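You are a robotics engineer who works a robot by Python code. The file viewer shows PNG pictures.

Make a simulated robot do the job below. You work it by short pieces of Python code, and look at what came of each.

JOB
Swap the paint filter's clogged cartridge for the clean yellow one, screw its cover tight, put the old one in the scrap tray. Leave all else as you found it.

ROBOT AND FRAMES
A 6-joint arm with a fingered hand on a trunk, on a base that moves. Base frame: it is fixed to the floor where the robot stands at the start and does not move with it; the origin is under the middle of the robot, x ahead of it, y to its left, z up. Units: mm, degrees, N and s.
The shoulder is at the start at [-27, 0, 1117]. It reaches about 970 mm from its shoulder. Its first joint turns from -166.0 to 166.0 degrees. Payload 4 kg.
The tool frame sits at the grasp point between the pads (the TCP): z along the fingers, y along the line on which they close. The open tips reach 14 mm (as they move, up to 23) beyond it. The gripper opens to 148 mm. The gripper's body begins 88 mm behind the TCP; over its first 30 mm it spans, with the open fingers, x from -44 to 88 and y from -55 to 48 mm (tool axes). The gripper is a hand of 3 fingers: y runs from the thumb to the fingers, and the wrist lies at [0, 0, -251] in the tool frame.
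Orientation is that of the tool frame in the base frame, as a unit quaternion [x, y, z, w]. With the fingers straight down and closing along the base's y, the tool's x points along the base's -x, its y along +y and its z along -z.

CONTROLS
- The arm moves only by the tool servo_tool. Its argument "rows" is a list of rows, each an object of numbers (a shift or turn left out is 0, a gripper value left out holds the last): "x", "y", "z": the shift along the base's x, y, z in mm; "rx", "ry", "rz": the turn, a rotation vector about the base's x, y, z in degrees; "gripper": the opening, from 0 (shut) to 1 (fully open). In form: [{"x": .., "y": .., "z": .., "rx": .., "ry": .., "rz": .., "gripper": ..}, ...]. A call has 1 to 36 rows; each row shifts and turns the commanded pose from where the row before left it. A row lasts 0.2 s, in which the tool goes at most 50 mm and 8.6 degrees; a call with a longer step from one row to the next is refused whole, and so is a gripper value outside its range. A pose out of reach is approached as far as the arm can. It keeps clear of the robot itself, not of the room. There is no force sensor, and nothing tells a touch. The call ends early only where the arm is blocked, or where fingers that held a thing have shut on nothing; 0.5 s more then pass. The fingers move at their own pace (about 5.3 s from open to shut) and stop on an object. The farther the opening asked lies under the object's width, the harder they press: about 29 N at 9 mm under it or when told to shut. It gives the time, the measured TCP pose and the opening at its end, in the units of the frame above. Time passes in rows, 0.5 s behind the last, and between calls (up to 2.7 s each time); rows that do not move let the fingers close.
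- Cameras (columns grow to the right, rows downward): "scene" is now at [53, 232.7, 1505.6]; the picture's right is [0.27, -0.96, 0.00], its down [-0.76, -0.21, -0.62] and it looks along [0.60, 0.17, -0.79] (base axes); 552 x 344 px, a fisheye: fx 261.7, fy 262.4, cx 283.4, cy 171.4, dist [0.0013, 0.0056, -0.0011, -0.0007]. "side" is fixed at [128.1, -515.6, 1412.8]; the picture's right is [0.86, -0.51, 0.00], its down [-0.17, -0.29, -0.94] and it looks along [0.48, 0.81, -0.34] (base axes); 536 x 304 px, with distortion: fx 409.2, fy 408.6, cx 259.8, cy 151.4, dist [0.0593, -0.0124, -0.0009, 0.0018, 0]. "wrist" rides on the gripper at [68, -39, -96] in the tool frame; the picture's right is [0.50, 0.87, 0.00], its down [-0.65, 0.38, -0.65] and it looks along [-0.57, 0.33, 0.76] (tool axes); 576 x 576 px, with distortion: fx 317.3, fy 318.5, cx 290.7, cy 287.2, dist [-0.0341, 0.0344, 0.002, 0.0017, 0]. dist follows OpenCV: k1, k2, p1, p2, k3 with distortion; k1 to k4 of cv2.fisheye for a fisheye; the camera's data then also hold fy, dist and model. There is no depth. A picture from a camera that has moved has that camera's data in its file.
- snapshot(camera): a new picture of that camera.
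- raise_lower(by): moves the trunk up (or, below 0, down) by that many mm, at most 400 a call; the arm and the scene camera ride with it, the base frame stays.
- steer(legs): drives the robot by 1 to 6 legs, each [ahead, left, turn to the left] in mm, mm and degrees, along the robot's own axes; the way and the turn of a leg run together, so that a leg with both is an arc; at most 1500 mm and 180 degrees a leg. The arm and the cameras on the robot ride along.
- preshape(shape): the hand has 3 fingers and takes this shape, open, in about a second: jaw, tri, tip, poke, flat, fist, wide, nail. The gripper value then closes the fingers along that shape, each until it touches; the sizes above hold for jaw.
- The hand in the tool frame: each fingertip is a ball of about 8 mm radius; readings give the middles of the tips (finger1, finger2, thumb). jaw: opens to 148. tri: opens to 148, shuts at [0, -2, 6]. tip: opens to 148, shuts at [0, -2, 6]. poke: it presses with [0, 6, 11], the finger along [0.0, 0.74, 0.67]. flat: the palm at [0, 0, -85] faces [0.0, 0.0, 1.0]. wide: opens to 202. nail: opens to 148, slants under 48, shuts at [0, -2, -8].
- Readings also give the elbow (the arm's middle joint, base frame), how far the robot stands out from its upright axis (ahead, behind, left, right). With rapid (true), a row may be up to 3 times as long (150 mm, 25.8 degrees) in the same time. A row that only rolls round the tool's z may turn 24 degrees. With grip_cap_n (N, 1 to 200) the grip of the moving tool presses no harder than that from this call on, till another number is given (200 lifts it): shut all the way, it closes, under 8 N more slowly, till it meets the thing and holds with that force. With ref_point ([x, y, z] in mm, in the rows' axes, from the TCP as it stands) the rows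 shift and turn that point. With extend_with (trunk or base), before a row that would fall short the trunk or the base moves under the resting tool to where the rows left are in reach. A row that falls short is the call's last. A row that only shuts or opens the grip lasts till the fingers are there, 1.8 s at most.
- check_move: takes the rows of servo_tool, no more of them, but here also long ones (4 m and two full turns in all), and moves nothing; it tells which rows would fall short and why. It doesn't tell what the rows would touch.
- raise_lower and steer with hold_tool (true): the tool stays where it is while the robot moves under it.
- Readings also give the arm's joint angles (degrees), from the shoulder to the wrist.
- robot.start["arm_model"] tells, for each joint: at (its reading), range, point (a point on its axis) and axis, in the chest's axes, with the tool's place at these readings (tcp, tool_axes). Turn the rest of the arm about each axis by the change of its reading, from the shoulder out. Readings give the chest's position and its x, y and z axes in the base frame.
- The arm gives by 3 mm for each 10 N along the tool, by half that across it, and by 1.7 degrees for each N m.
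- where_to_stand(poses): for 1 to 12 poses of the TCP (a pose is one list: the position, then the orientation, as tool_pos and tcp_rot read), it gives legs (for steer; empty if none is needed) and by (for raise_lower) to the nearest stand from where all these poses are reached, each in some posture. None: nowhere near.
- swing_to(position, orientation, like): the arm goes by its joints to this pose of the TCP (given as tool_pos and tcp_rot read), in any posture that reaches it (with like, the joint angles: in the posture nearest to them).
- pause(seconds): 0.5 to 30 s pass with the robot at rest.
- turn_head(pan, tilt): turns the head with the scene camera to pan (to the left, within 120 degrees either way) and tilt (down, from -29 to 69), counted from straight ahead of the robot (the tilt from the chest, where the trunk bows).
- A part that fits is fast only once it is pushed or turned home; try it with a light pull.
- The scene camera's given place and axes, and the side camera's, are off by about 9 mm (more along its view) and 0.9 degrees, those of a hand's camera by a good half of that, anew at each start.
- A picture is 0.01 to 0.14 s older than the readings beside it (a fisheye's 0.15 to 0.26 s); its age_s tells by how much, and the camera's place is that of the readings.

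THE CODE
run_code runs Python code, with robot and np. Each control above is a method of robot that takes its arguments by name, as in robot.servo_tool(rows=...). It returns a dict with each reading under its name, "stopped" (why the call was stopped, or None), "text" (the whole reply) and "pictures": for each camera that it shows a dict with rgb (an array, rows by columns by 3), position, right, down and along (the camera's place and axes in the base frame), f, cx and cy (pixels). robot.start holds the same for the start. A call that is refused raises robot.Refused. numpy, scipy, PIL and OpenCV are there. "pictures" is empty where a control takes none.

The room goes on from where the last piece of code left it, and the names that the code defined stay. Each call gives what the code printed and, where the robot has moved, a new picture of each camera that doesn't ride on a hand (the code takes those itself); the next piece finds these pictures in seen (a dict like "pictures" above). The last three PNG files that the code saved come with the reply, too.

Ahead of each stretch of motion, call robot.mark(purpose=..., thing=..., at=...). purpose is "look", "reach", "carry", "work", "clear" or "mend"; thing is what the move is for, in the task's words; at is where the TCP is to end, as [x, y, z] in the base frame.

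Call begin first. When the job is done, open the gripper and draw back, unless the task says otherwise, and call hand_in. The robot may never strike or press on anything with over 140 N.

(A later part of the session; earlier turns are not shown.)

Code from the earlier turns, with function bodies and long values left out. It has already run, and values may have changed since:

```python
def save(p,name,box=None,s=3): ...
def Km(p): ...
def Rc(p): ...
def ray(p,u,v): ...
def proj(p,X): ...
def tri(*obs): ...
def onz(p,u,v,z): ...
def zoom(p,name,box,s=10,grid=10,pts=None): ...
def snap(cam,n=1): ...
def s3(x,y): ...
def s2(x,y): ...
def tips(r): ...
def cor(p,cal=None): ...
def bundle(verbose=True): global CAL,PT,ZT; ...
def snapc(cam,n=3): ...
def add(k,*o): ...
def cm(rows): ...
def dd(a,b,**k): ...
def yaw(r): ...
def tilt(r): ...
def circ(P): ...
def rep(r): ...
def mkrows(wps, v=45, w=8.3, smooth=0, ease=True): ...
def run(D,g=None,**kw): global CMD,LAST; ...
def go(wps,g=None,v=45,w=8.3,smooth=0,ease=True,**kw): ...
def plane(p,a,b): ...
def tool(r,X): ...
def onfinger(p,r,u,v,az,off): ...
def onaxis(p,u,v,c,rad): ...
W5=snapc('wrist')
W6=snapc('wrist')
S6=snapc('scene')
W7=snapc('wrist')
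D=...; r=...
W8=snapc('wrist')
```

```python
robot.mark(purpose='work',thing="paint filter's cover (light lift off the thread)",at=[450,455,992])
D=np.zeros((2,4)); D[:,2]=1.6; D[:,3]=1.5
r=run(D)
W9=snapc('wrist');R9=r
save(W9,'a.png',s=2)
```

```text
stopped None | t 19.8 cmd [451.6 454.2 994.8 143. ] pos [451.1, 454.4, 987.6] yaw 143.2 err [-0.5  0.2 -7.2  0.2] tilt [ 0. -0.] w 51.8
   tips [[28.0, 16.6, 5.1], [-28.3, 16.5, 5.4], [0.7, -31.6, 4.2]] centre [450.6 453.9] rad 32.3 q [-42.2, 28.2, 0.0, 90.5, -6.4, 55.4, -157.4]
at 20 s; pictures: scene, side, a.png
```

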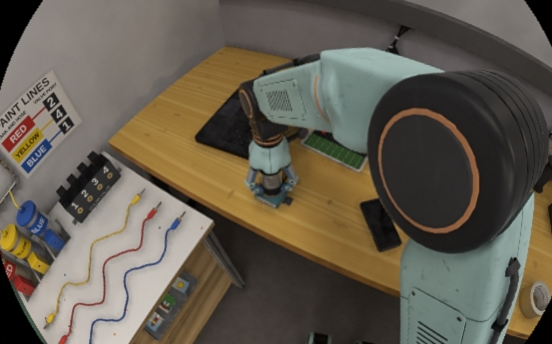

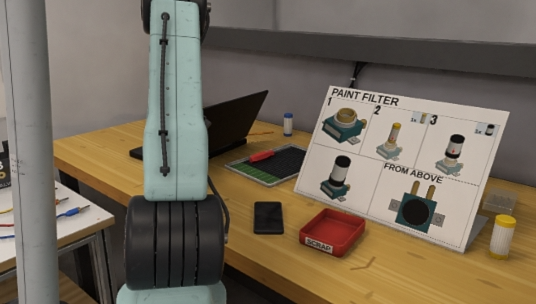

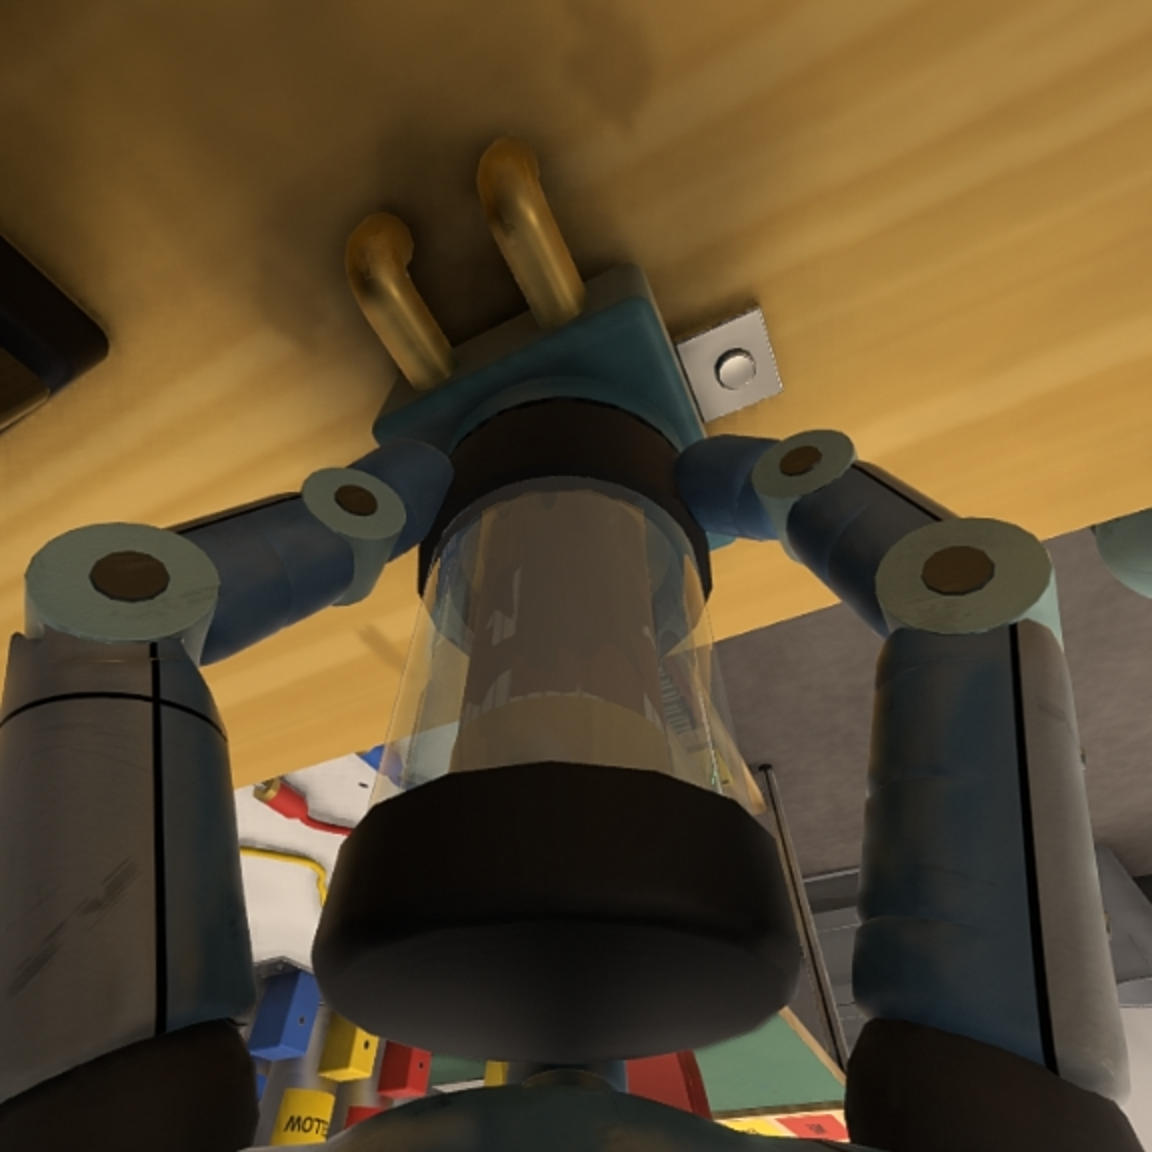

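```python
robot.mark(purpose='work',thing="paint filter's cover (grip anew and unscrew)",at=[450,455,988])
n=14
D=np.zeros((2+n+2,4)); D[0,2]=-5.5; D[2:2+n,3]=np.array([12]+[22]*12+[12])*-1
g=[None,65]+[None]*n+[None,40]
r=run(D,g=g)
W10=snapc('wrist');R10=r
if not r['stopped']:
    D=np.zeros((7,4)); D[:,3]=[8,15,15,15,15,15,8]; D[:3,2]=.9
    r=run(D)
W11=snapc('wrist');R11=r
save(W10,'a.png',s=2);save(W11,'b.png',s=2)
```

```text
stopped None | t 25.0 cmd [ 451.6  454.2  989.4 -145. ] pos [450.9, 453.9, 987.0] yaw -144.8 err [-0.7 -0.3 -2.4  0.2] tilt [-0.22 -0.07] w 54.4
   tips [[27.8, 17.4, 5.5], [-28.0, 17.1, 5.4], [0.4, -34.1, 5.4]] centre [450.4 454.6] rad 33.3 q [-42.2, 28.3, 0.0, 90.4, -6.3, 55.5, 130.6]
stopped None | t 26.8 cmd [451.6 454.2 992.  -54. ] pos [449.6, 456.0, 988.9] yaw -54.2 err [-2.   1.8 -3.2 -0.2] tilt [-0.1 -0.2] w 54.4
   tips [[27.8, 17.4, 5.5], [-28.0, 17.1, 5.4], [0.4, -34.1, 5.4]] centre [448.9 455.5] rad 33.3 q [-42.2, 28.4, 0.0, 90.1, -6.5, 55.8, 39.8]
at 27 s; pictures: scene, side, a.png, b.png
```

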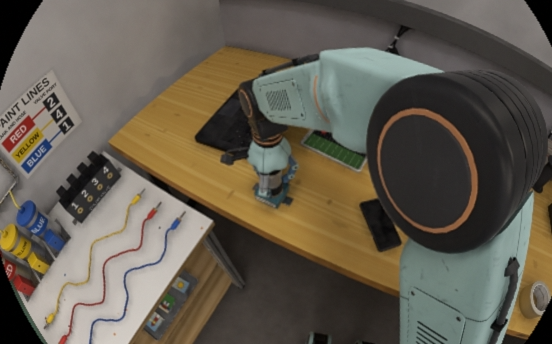

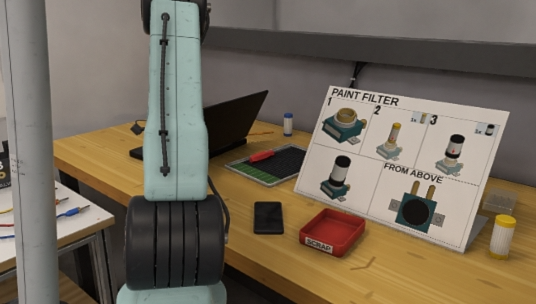

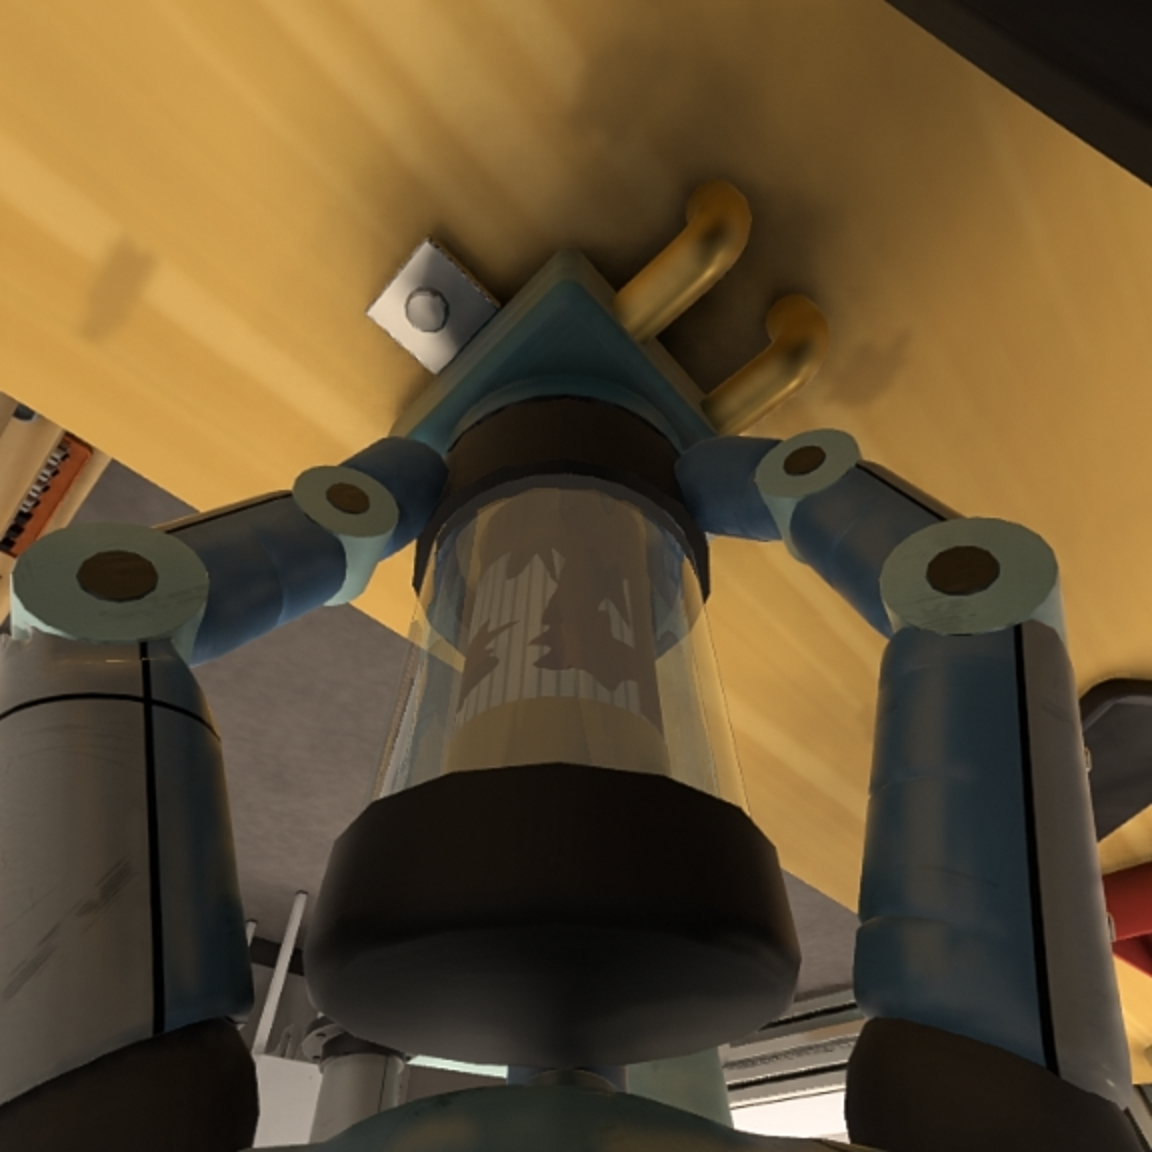

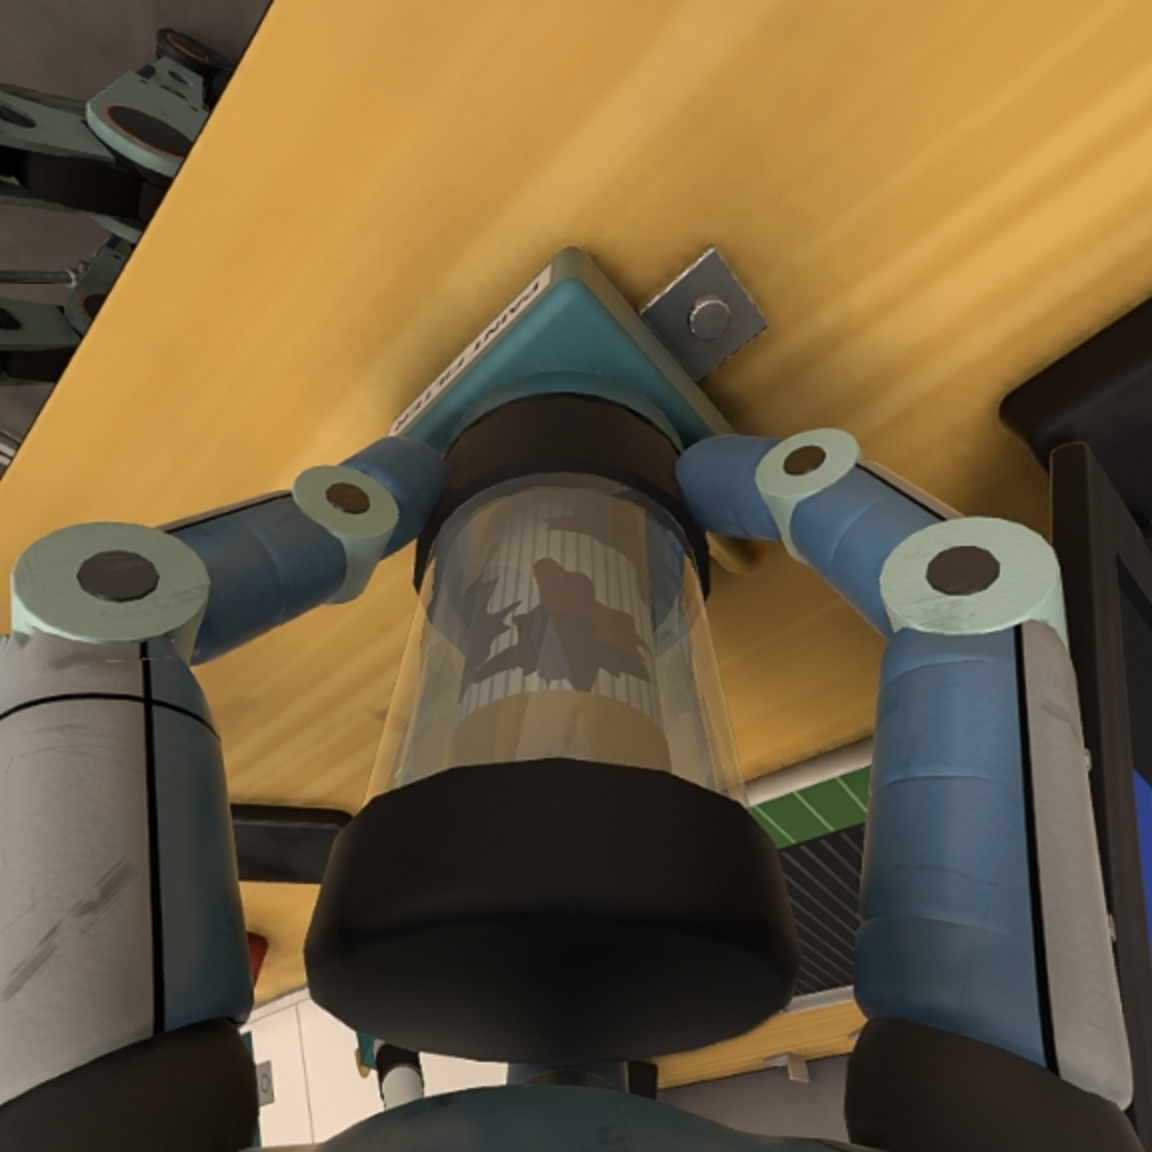

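```python
D=np.zeros((8,4)); D[:,3]=[8,15,15,15,15,15,15,8]; D[:,2]=.3
r=run(D)
W12=snapc('wrist');R12=r
save(W12,'a.png',s=2)
```

```text
stopped None | t 28.8 cmd [451.6 454.2 994.4  52. ] pos [449.5, 456.0, 989.8] yaw 52.4 err [-2.1  1.8 -4.7  0.4] tilt [-0.1  -0.05] w 54.3
   tips [[27.8, 17.4, 5.5], [-28.0, 17.1, 5.4], [0.7, -33.5, 4.4]] centre [449.9 455.7] rad 33.0 q [-42.3, 28.2, 0.0, 90.3, -6.3, 55.6, -66.7]
at 29 s; pictures: scene, side, a.png
```

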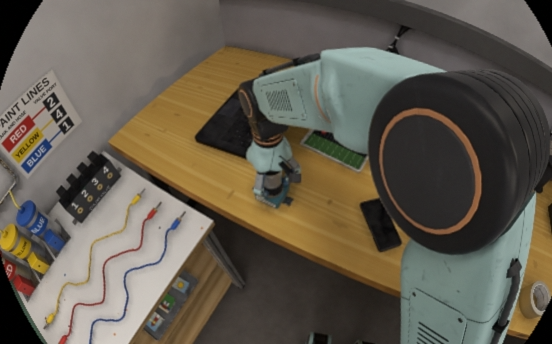

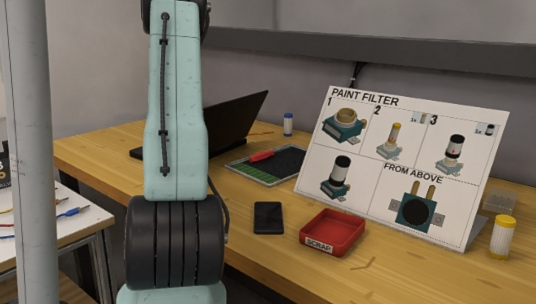

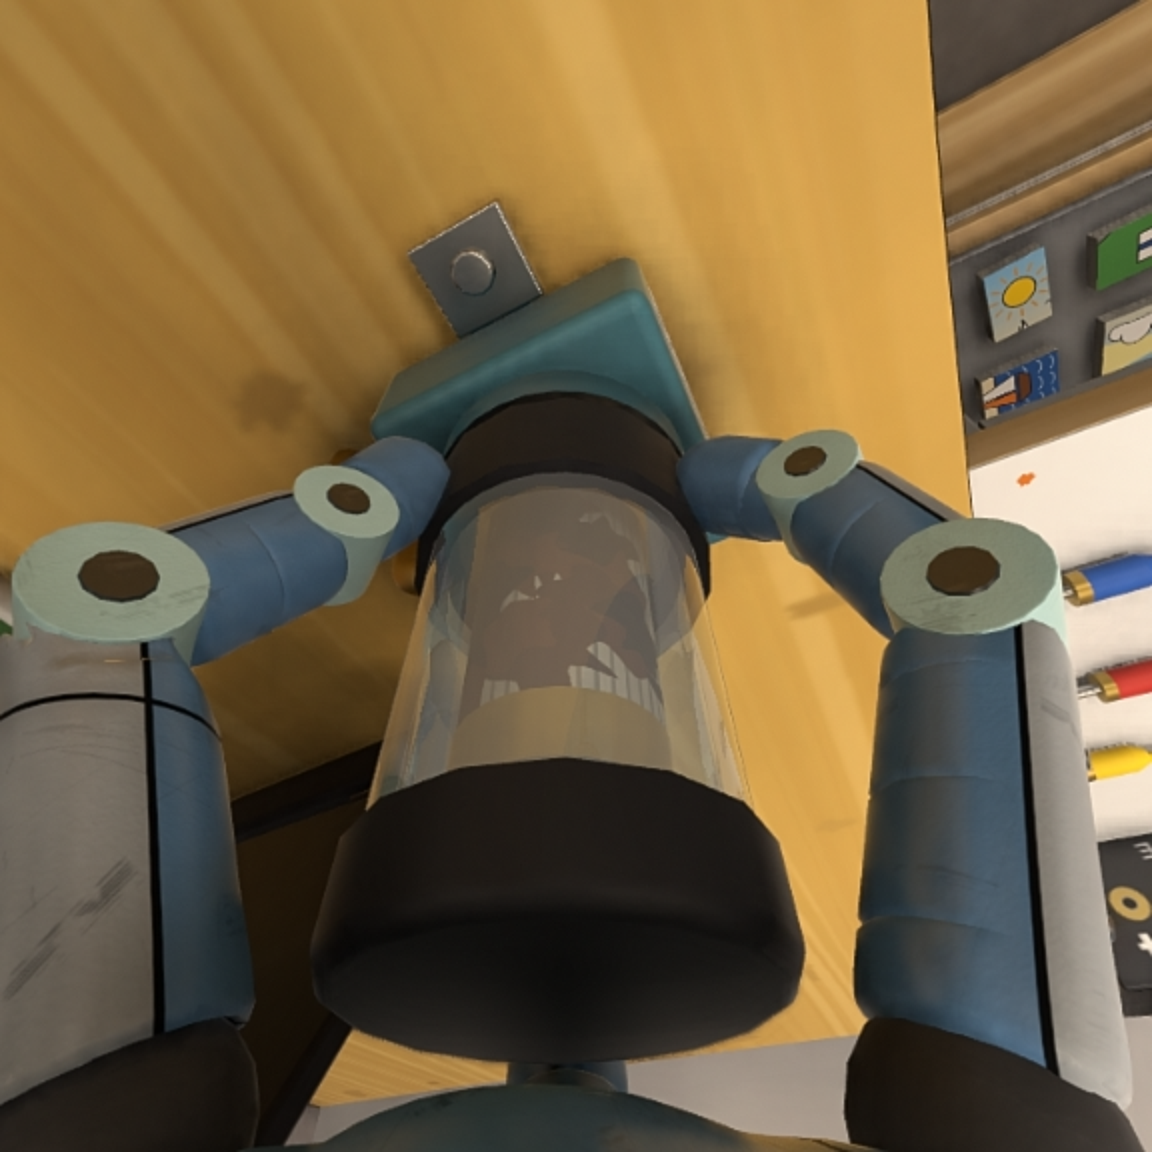

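```python
D=np.zeros((7,4)); D[:,3]=[8,15,15,15,15,15,8]; D[:,2]=.22
r=run(D)
W13=snapc('wrist');R13=r
save(W13,'a.png',s=2)
```

```text
stopped None | t 30.5 cmd [451.6 454.2 996.  143. ] pos [449.0, 455.5, 990.6] yaw 143.4 err [-2.6  1.3 -5.4  0.4] tilt [-0.14 -0.07] w 54.3
   tips [[27.8, 17.4, 5.5], [-28.9, 16.3, 5.9], [0.8, -34.1, 5.0]] centre [449.3 456.2] rad 33.4 q [-42.3, 28.1, 0.0, 90.4, -6.5, 55.9, -157.5]
at 30 s; pictures: scene, side, a.png
```

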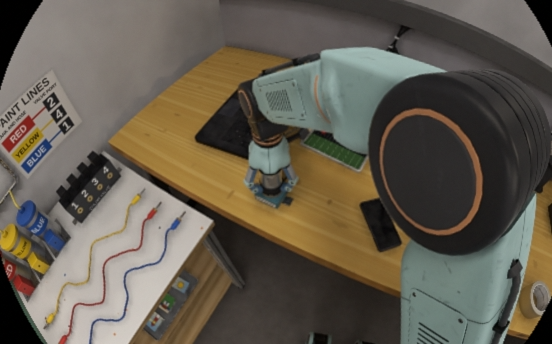

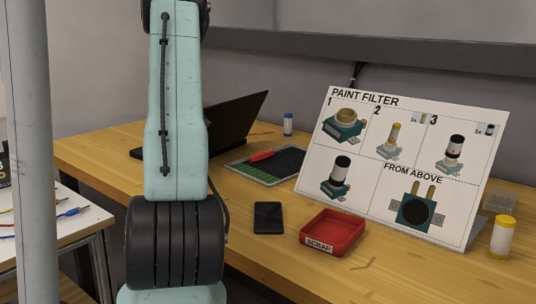

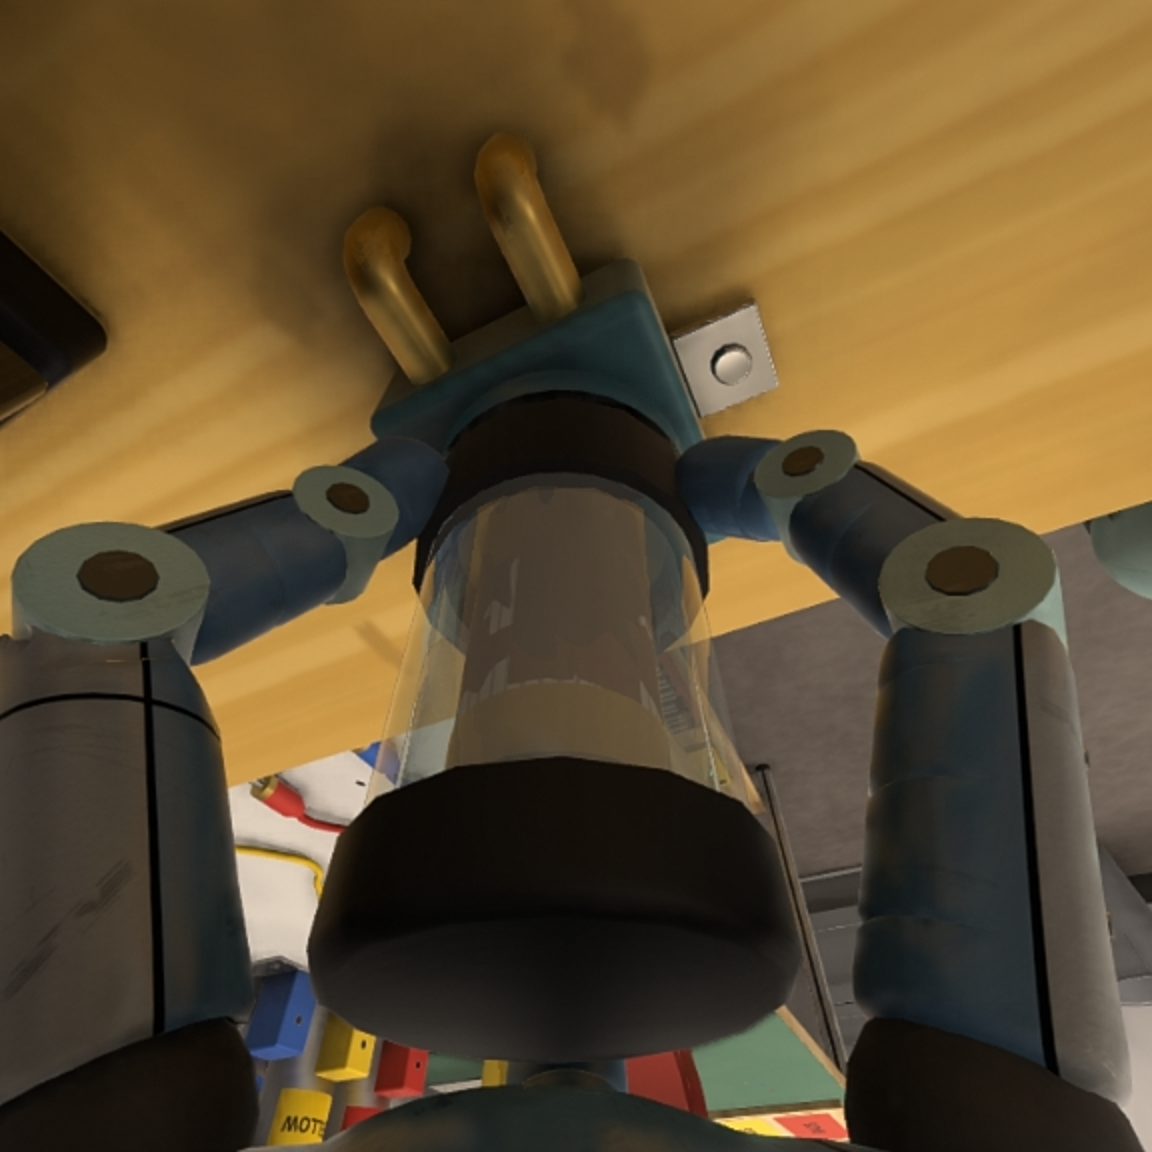

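```python
robot.mark(purpose='work',thing="paint filter's cover (grip anew and unscrew)",at=[450,455,993])
D=np.zeros((2+n+2,4)); D[0,2]=-4; D[2:2+n,3]=np.array([12]+[22]*12+[12])*-1
g=[None,65]+[None]*n+[None,40]
r=run(D,g=g)
W14=snapc('wrist');R14=r
if not r['stopped']:
    D=np.zeros((12,4)); D[:,3]=[8]+[17]*10+[8]; D[:3,2]=.9; D[3:,2]=.25
    r=run(D)
W15=snapc('wrist');R15=r
save(W14,'a.png',s=2);save(W15,'b.png',s=2)
```

```text
stopped None | t 35.6 cmd [ 451.6  454.2  992.  -145. ] pos [451.1, 456.0, 990.5] yaw -145.0 err [-0.5  1.8 -1.5  0. ] tilt [0.11 0.03] w 51.6
   tips [[27.8, 16.2, 5.0], [-29.1, 16.9, 4.7], [-0.4, -33.0, 5.1]] centre [450.4 455.6] rad 32.9 q [-42.3, 28.1, 0.0, 90.3, -6.6, 55.6, 130.9]
stopped None | t 38.4 cmd [451.6 454.2 996.9  41. ] pos [450.3, 454.8, 991.9] yaw 41.2 err [-1.3  0.6 -5.   0.2] tilt [-0.17 -0.19] w 51.7
   tips [[29.0, 16.4, 4.6], [-27.8, 17.0, 4.9], [-0.4, -33.0, 5.1]] centre [450.  454.5] rad 33.0 q [-42.2, 28.2, 0.0, 90.0, -6.2, 56.2, -55.7]
at 38 s; pictures: scene, side, a.png, b.png
```

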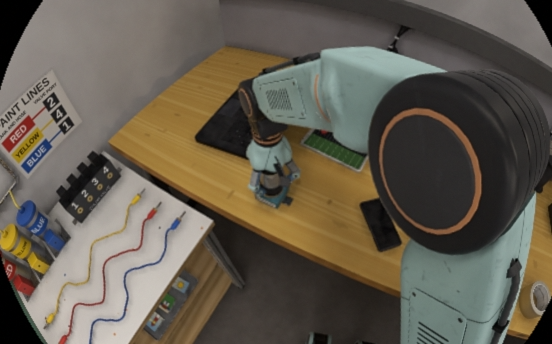

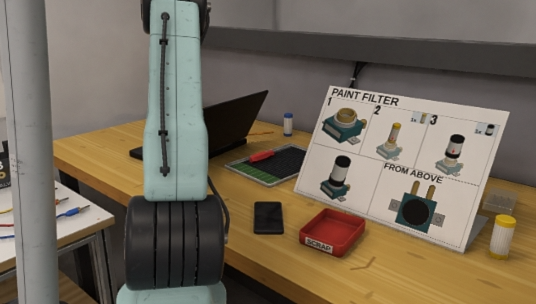

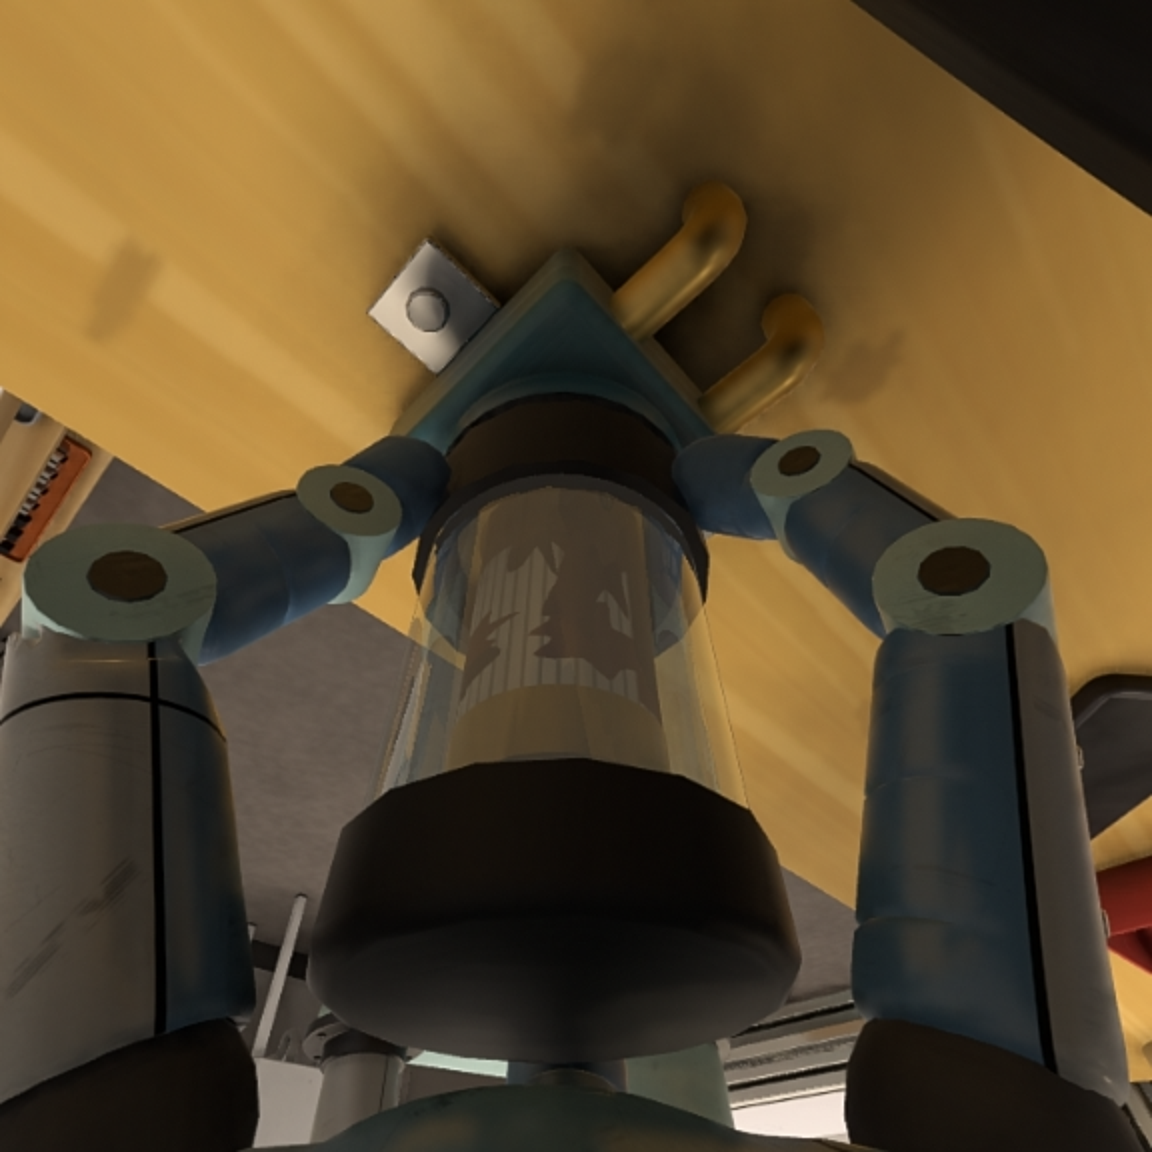

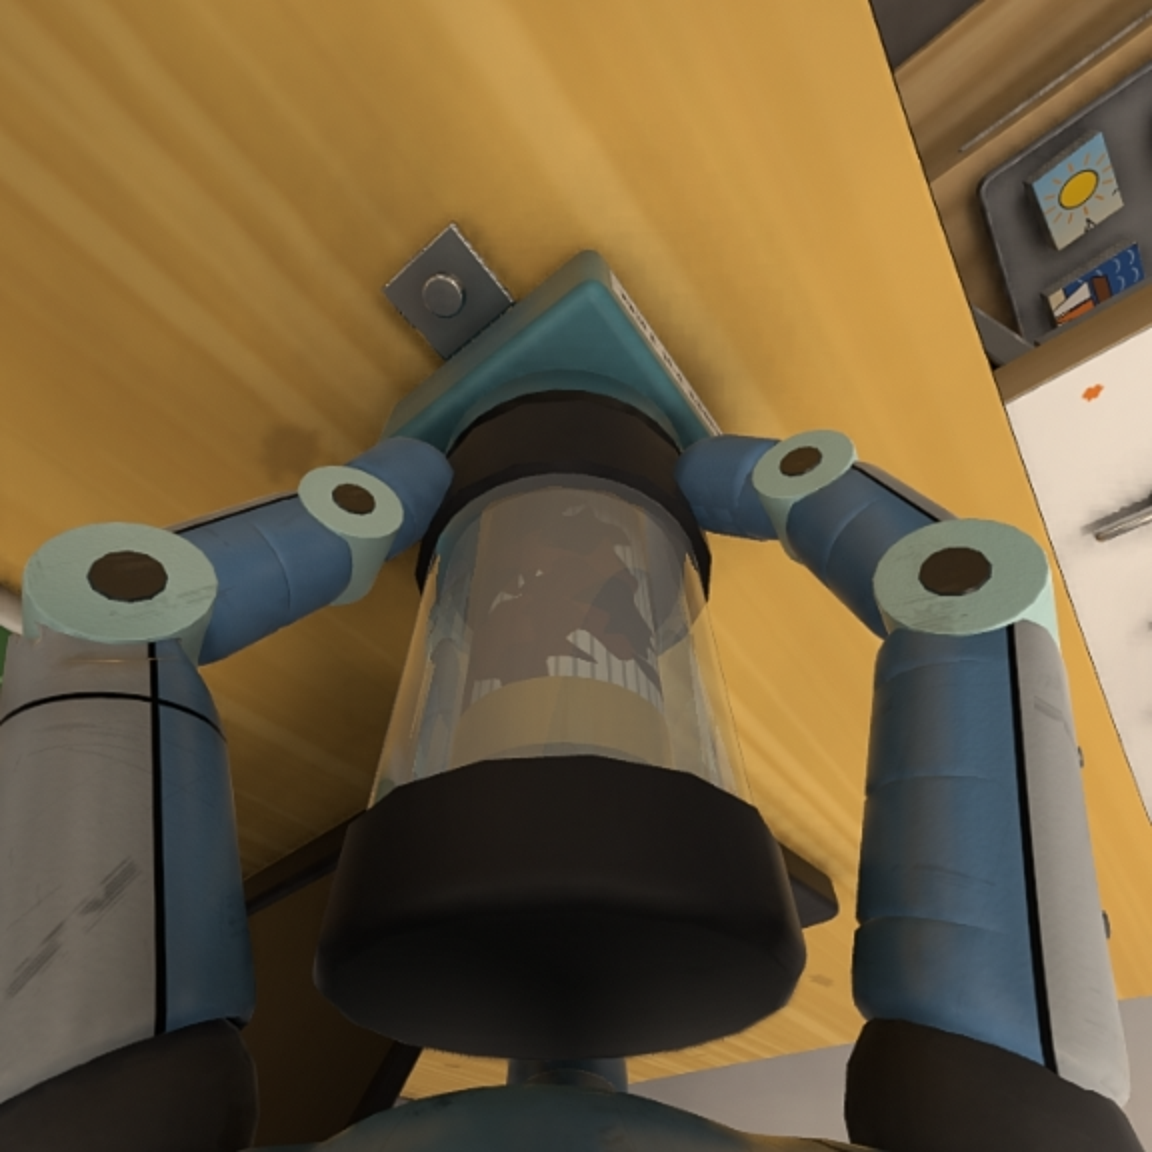

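```python
D=np.zeros((7,4)); D[:,3]=[8.5,17,17,17,17,17,8.5]; D[:,2]=.2
r=run(D)
W16=snapc('wrist');R16=r
save(W16,'a.png',s=2)
```

```text
stopped None | t 40.1 cmd [451.6 454.2 998.3 143. ] pos [451.1, 455.1, 991.7] yaw 143.2 err [-0.5  0.9 -6.6  0.2] tilt [-0.18 -0.18] w 51.8
   tips [[28.1, 15.5, 4.9], [-28.6, 16.2, 5.3], [-0.4, -33.0, 5.1]] centre [450.9 455.6] rad 32.7 q [-42.3, 28.1, 0.0, 90.1, -6.4, 56.3, -157.5]
at 40 s; pictures: scene, side, a.png
```

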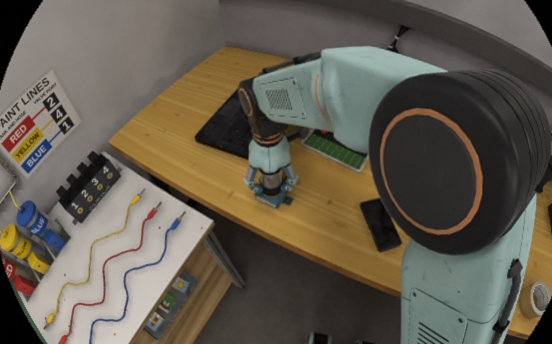

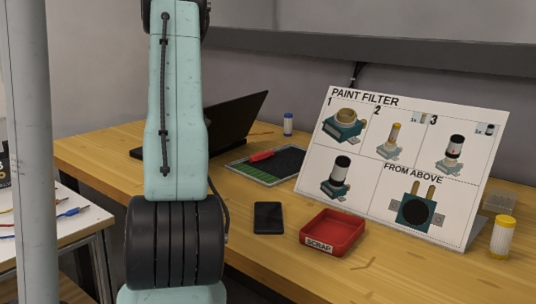

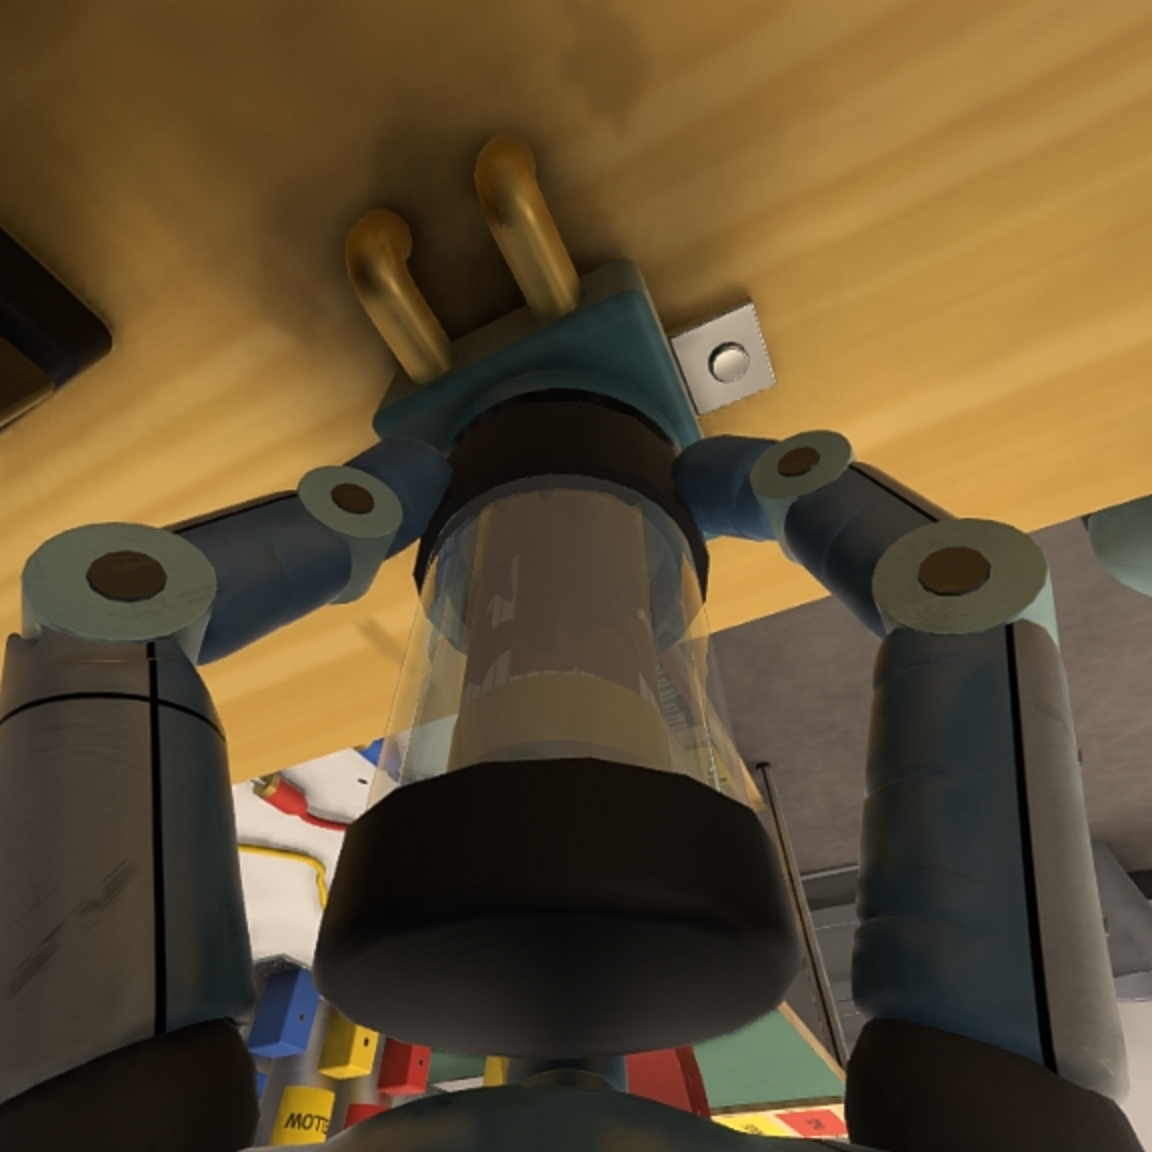

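```python
robot.mark(purpose='work',thing="paint filter's cover (grip anew and unscrew)",at=[450,455,995])
D=np.zeros((2+n+2,4)); D[0,2]=-5; D[2:2+n,3]=np.array([12]+[22]*12+[12])*-1
g=[None,65]+[None]*n+[None,40]
r=run(D,g=g)
W17=snapc('wrist');R17=r
if not r['stopped']:
    D=np.zeros((14,4)); D[:,3]=[9]+[17]*12+[9]; D[:3,2]=1; D[3:,2]=.22
    r=run(D)
W18=snapc('wrist');R18=r
save(W17,'a.png',s=2);save(W18,'b.png',s=2)
```

```text
stopped None | t 45.8 cmd [ 451.6  454.2  993.3 -145. ] pos [450.8, 454.9, 991.9] yaw -145.1 err [-0.8  0.7 -1.4 -0.1] tilt [0.11 0.03] w 52.7
   tips [[28.1, 15.5, 4.9], [-28.6, 16.2, 5.3], [-0.4, -33.0, 5.1]] centre [450.2 454.9] rad 32.7 q [-42.4, 28.1, 0.0, 90.2, -6.7, 55.9, 131.0]
stopped None | t 49.2 cmd [451.6 454.2 998.8  77. ] pos [451.2, 455.4, 998.5] yaw 77.1 err [-0.4  1.2 -0.3  0.1] tilt [ 0.32 -0.04] w 53.4
   tips [[28.1, 15.5, 4.9], [-28.6, 16.2, 5.3], [-0.4, -33.0, 5.1]] centre [451.7 455.8] rad 32.7 q [-42.4, 27.7, 0.0, 89.8, -6.7, 56.8, -91.1]
at 49 s; pictures: scene, side, a.png, b.png
```

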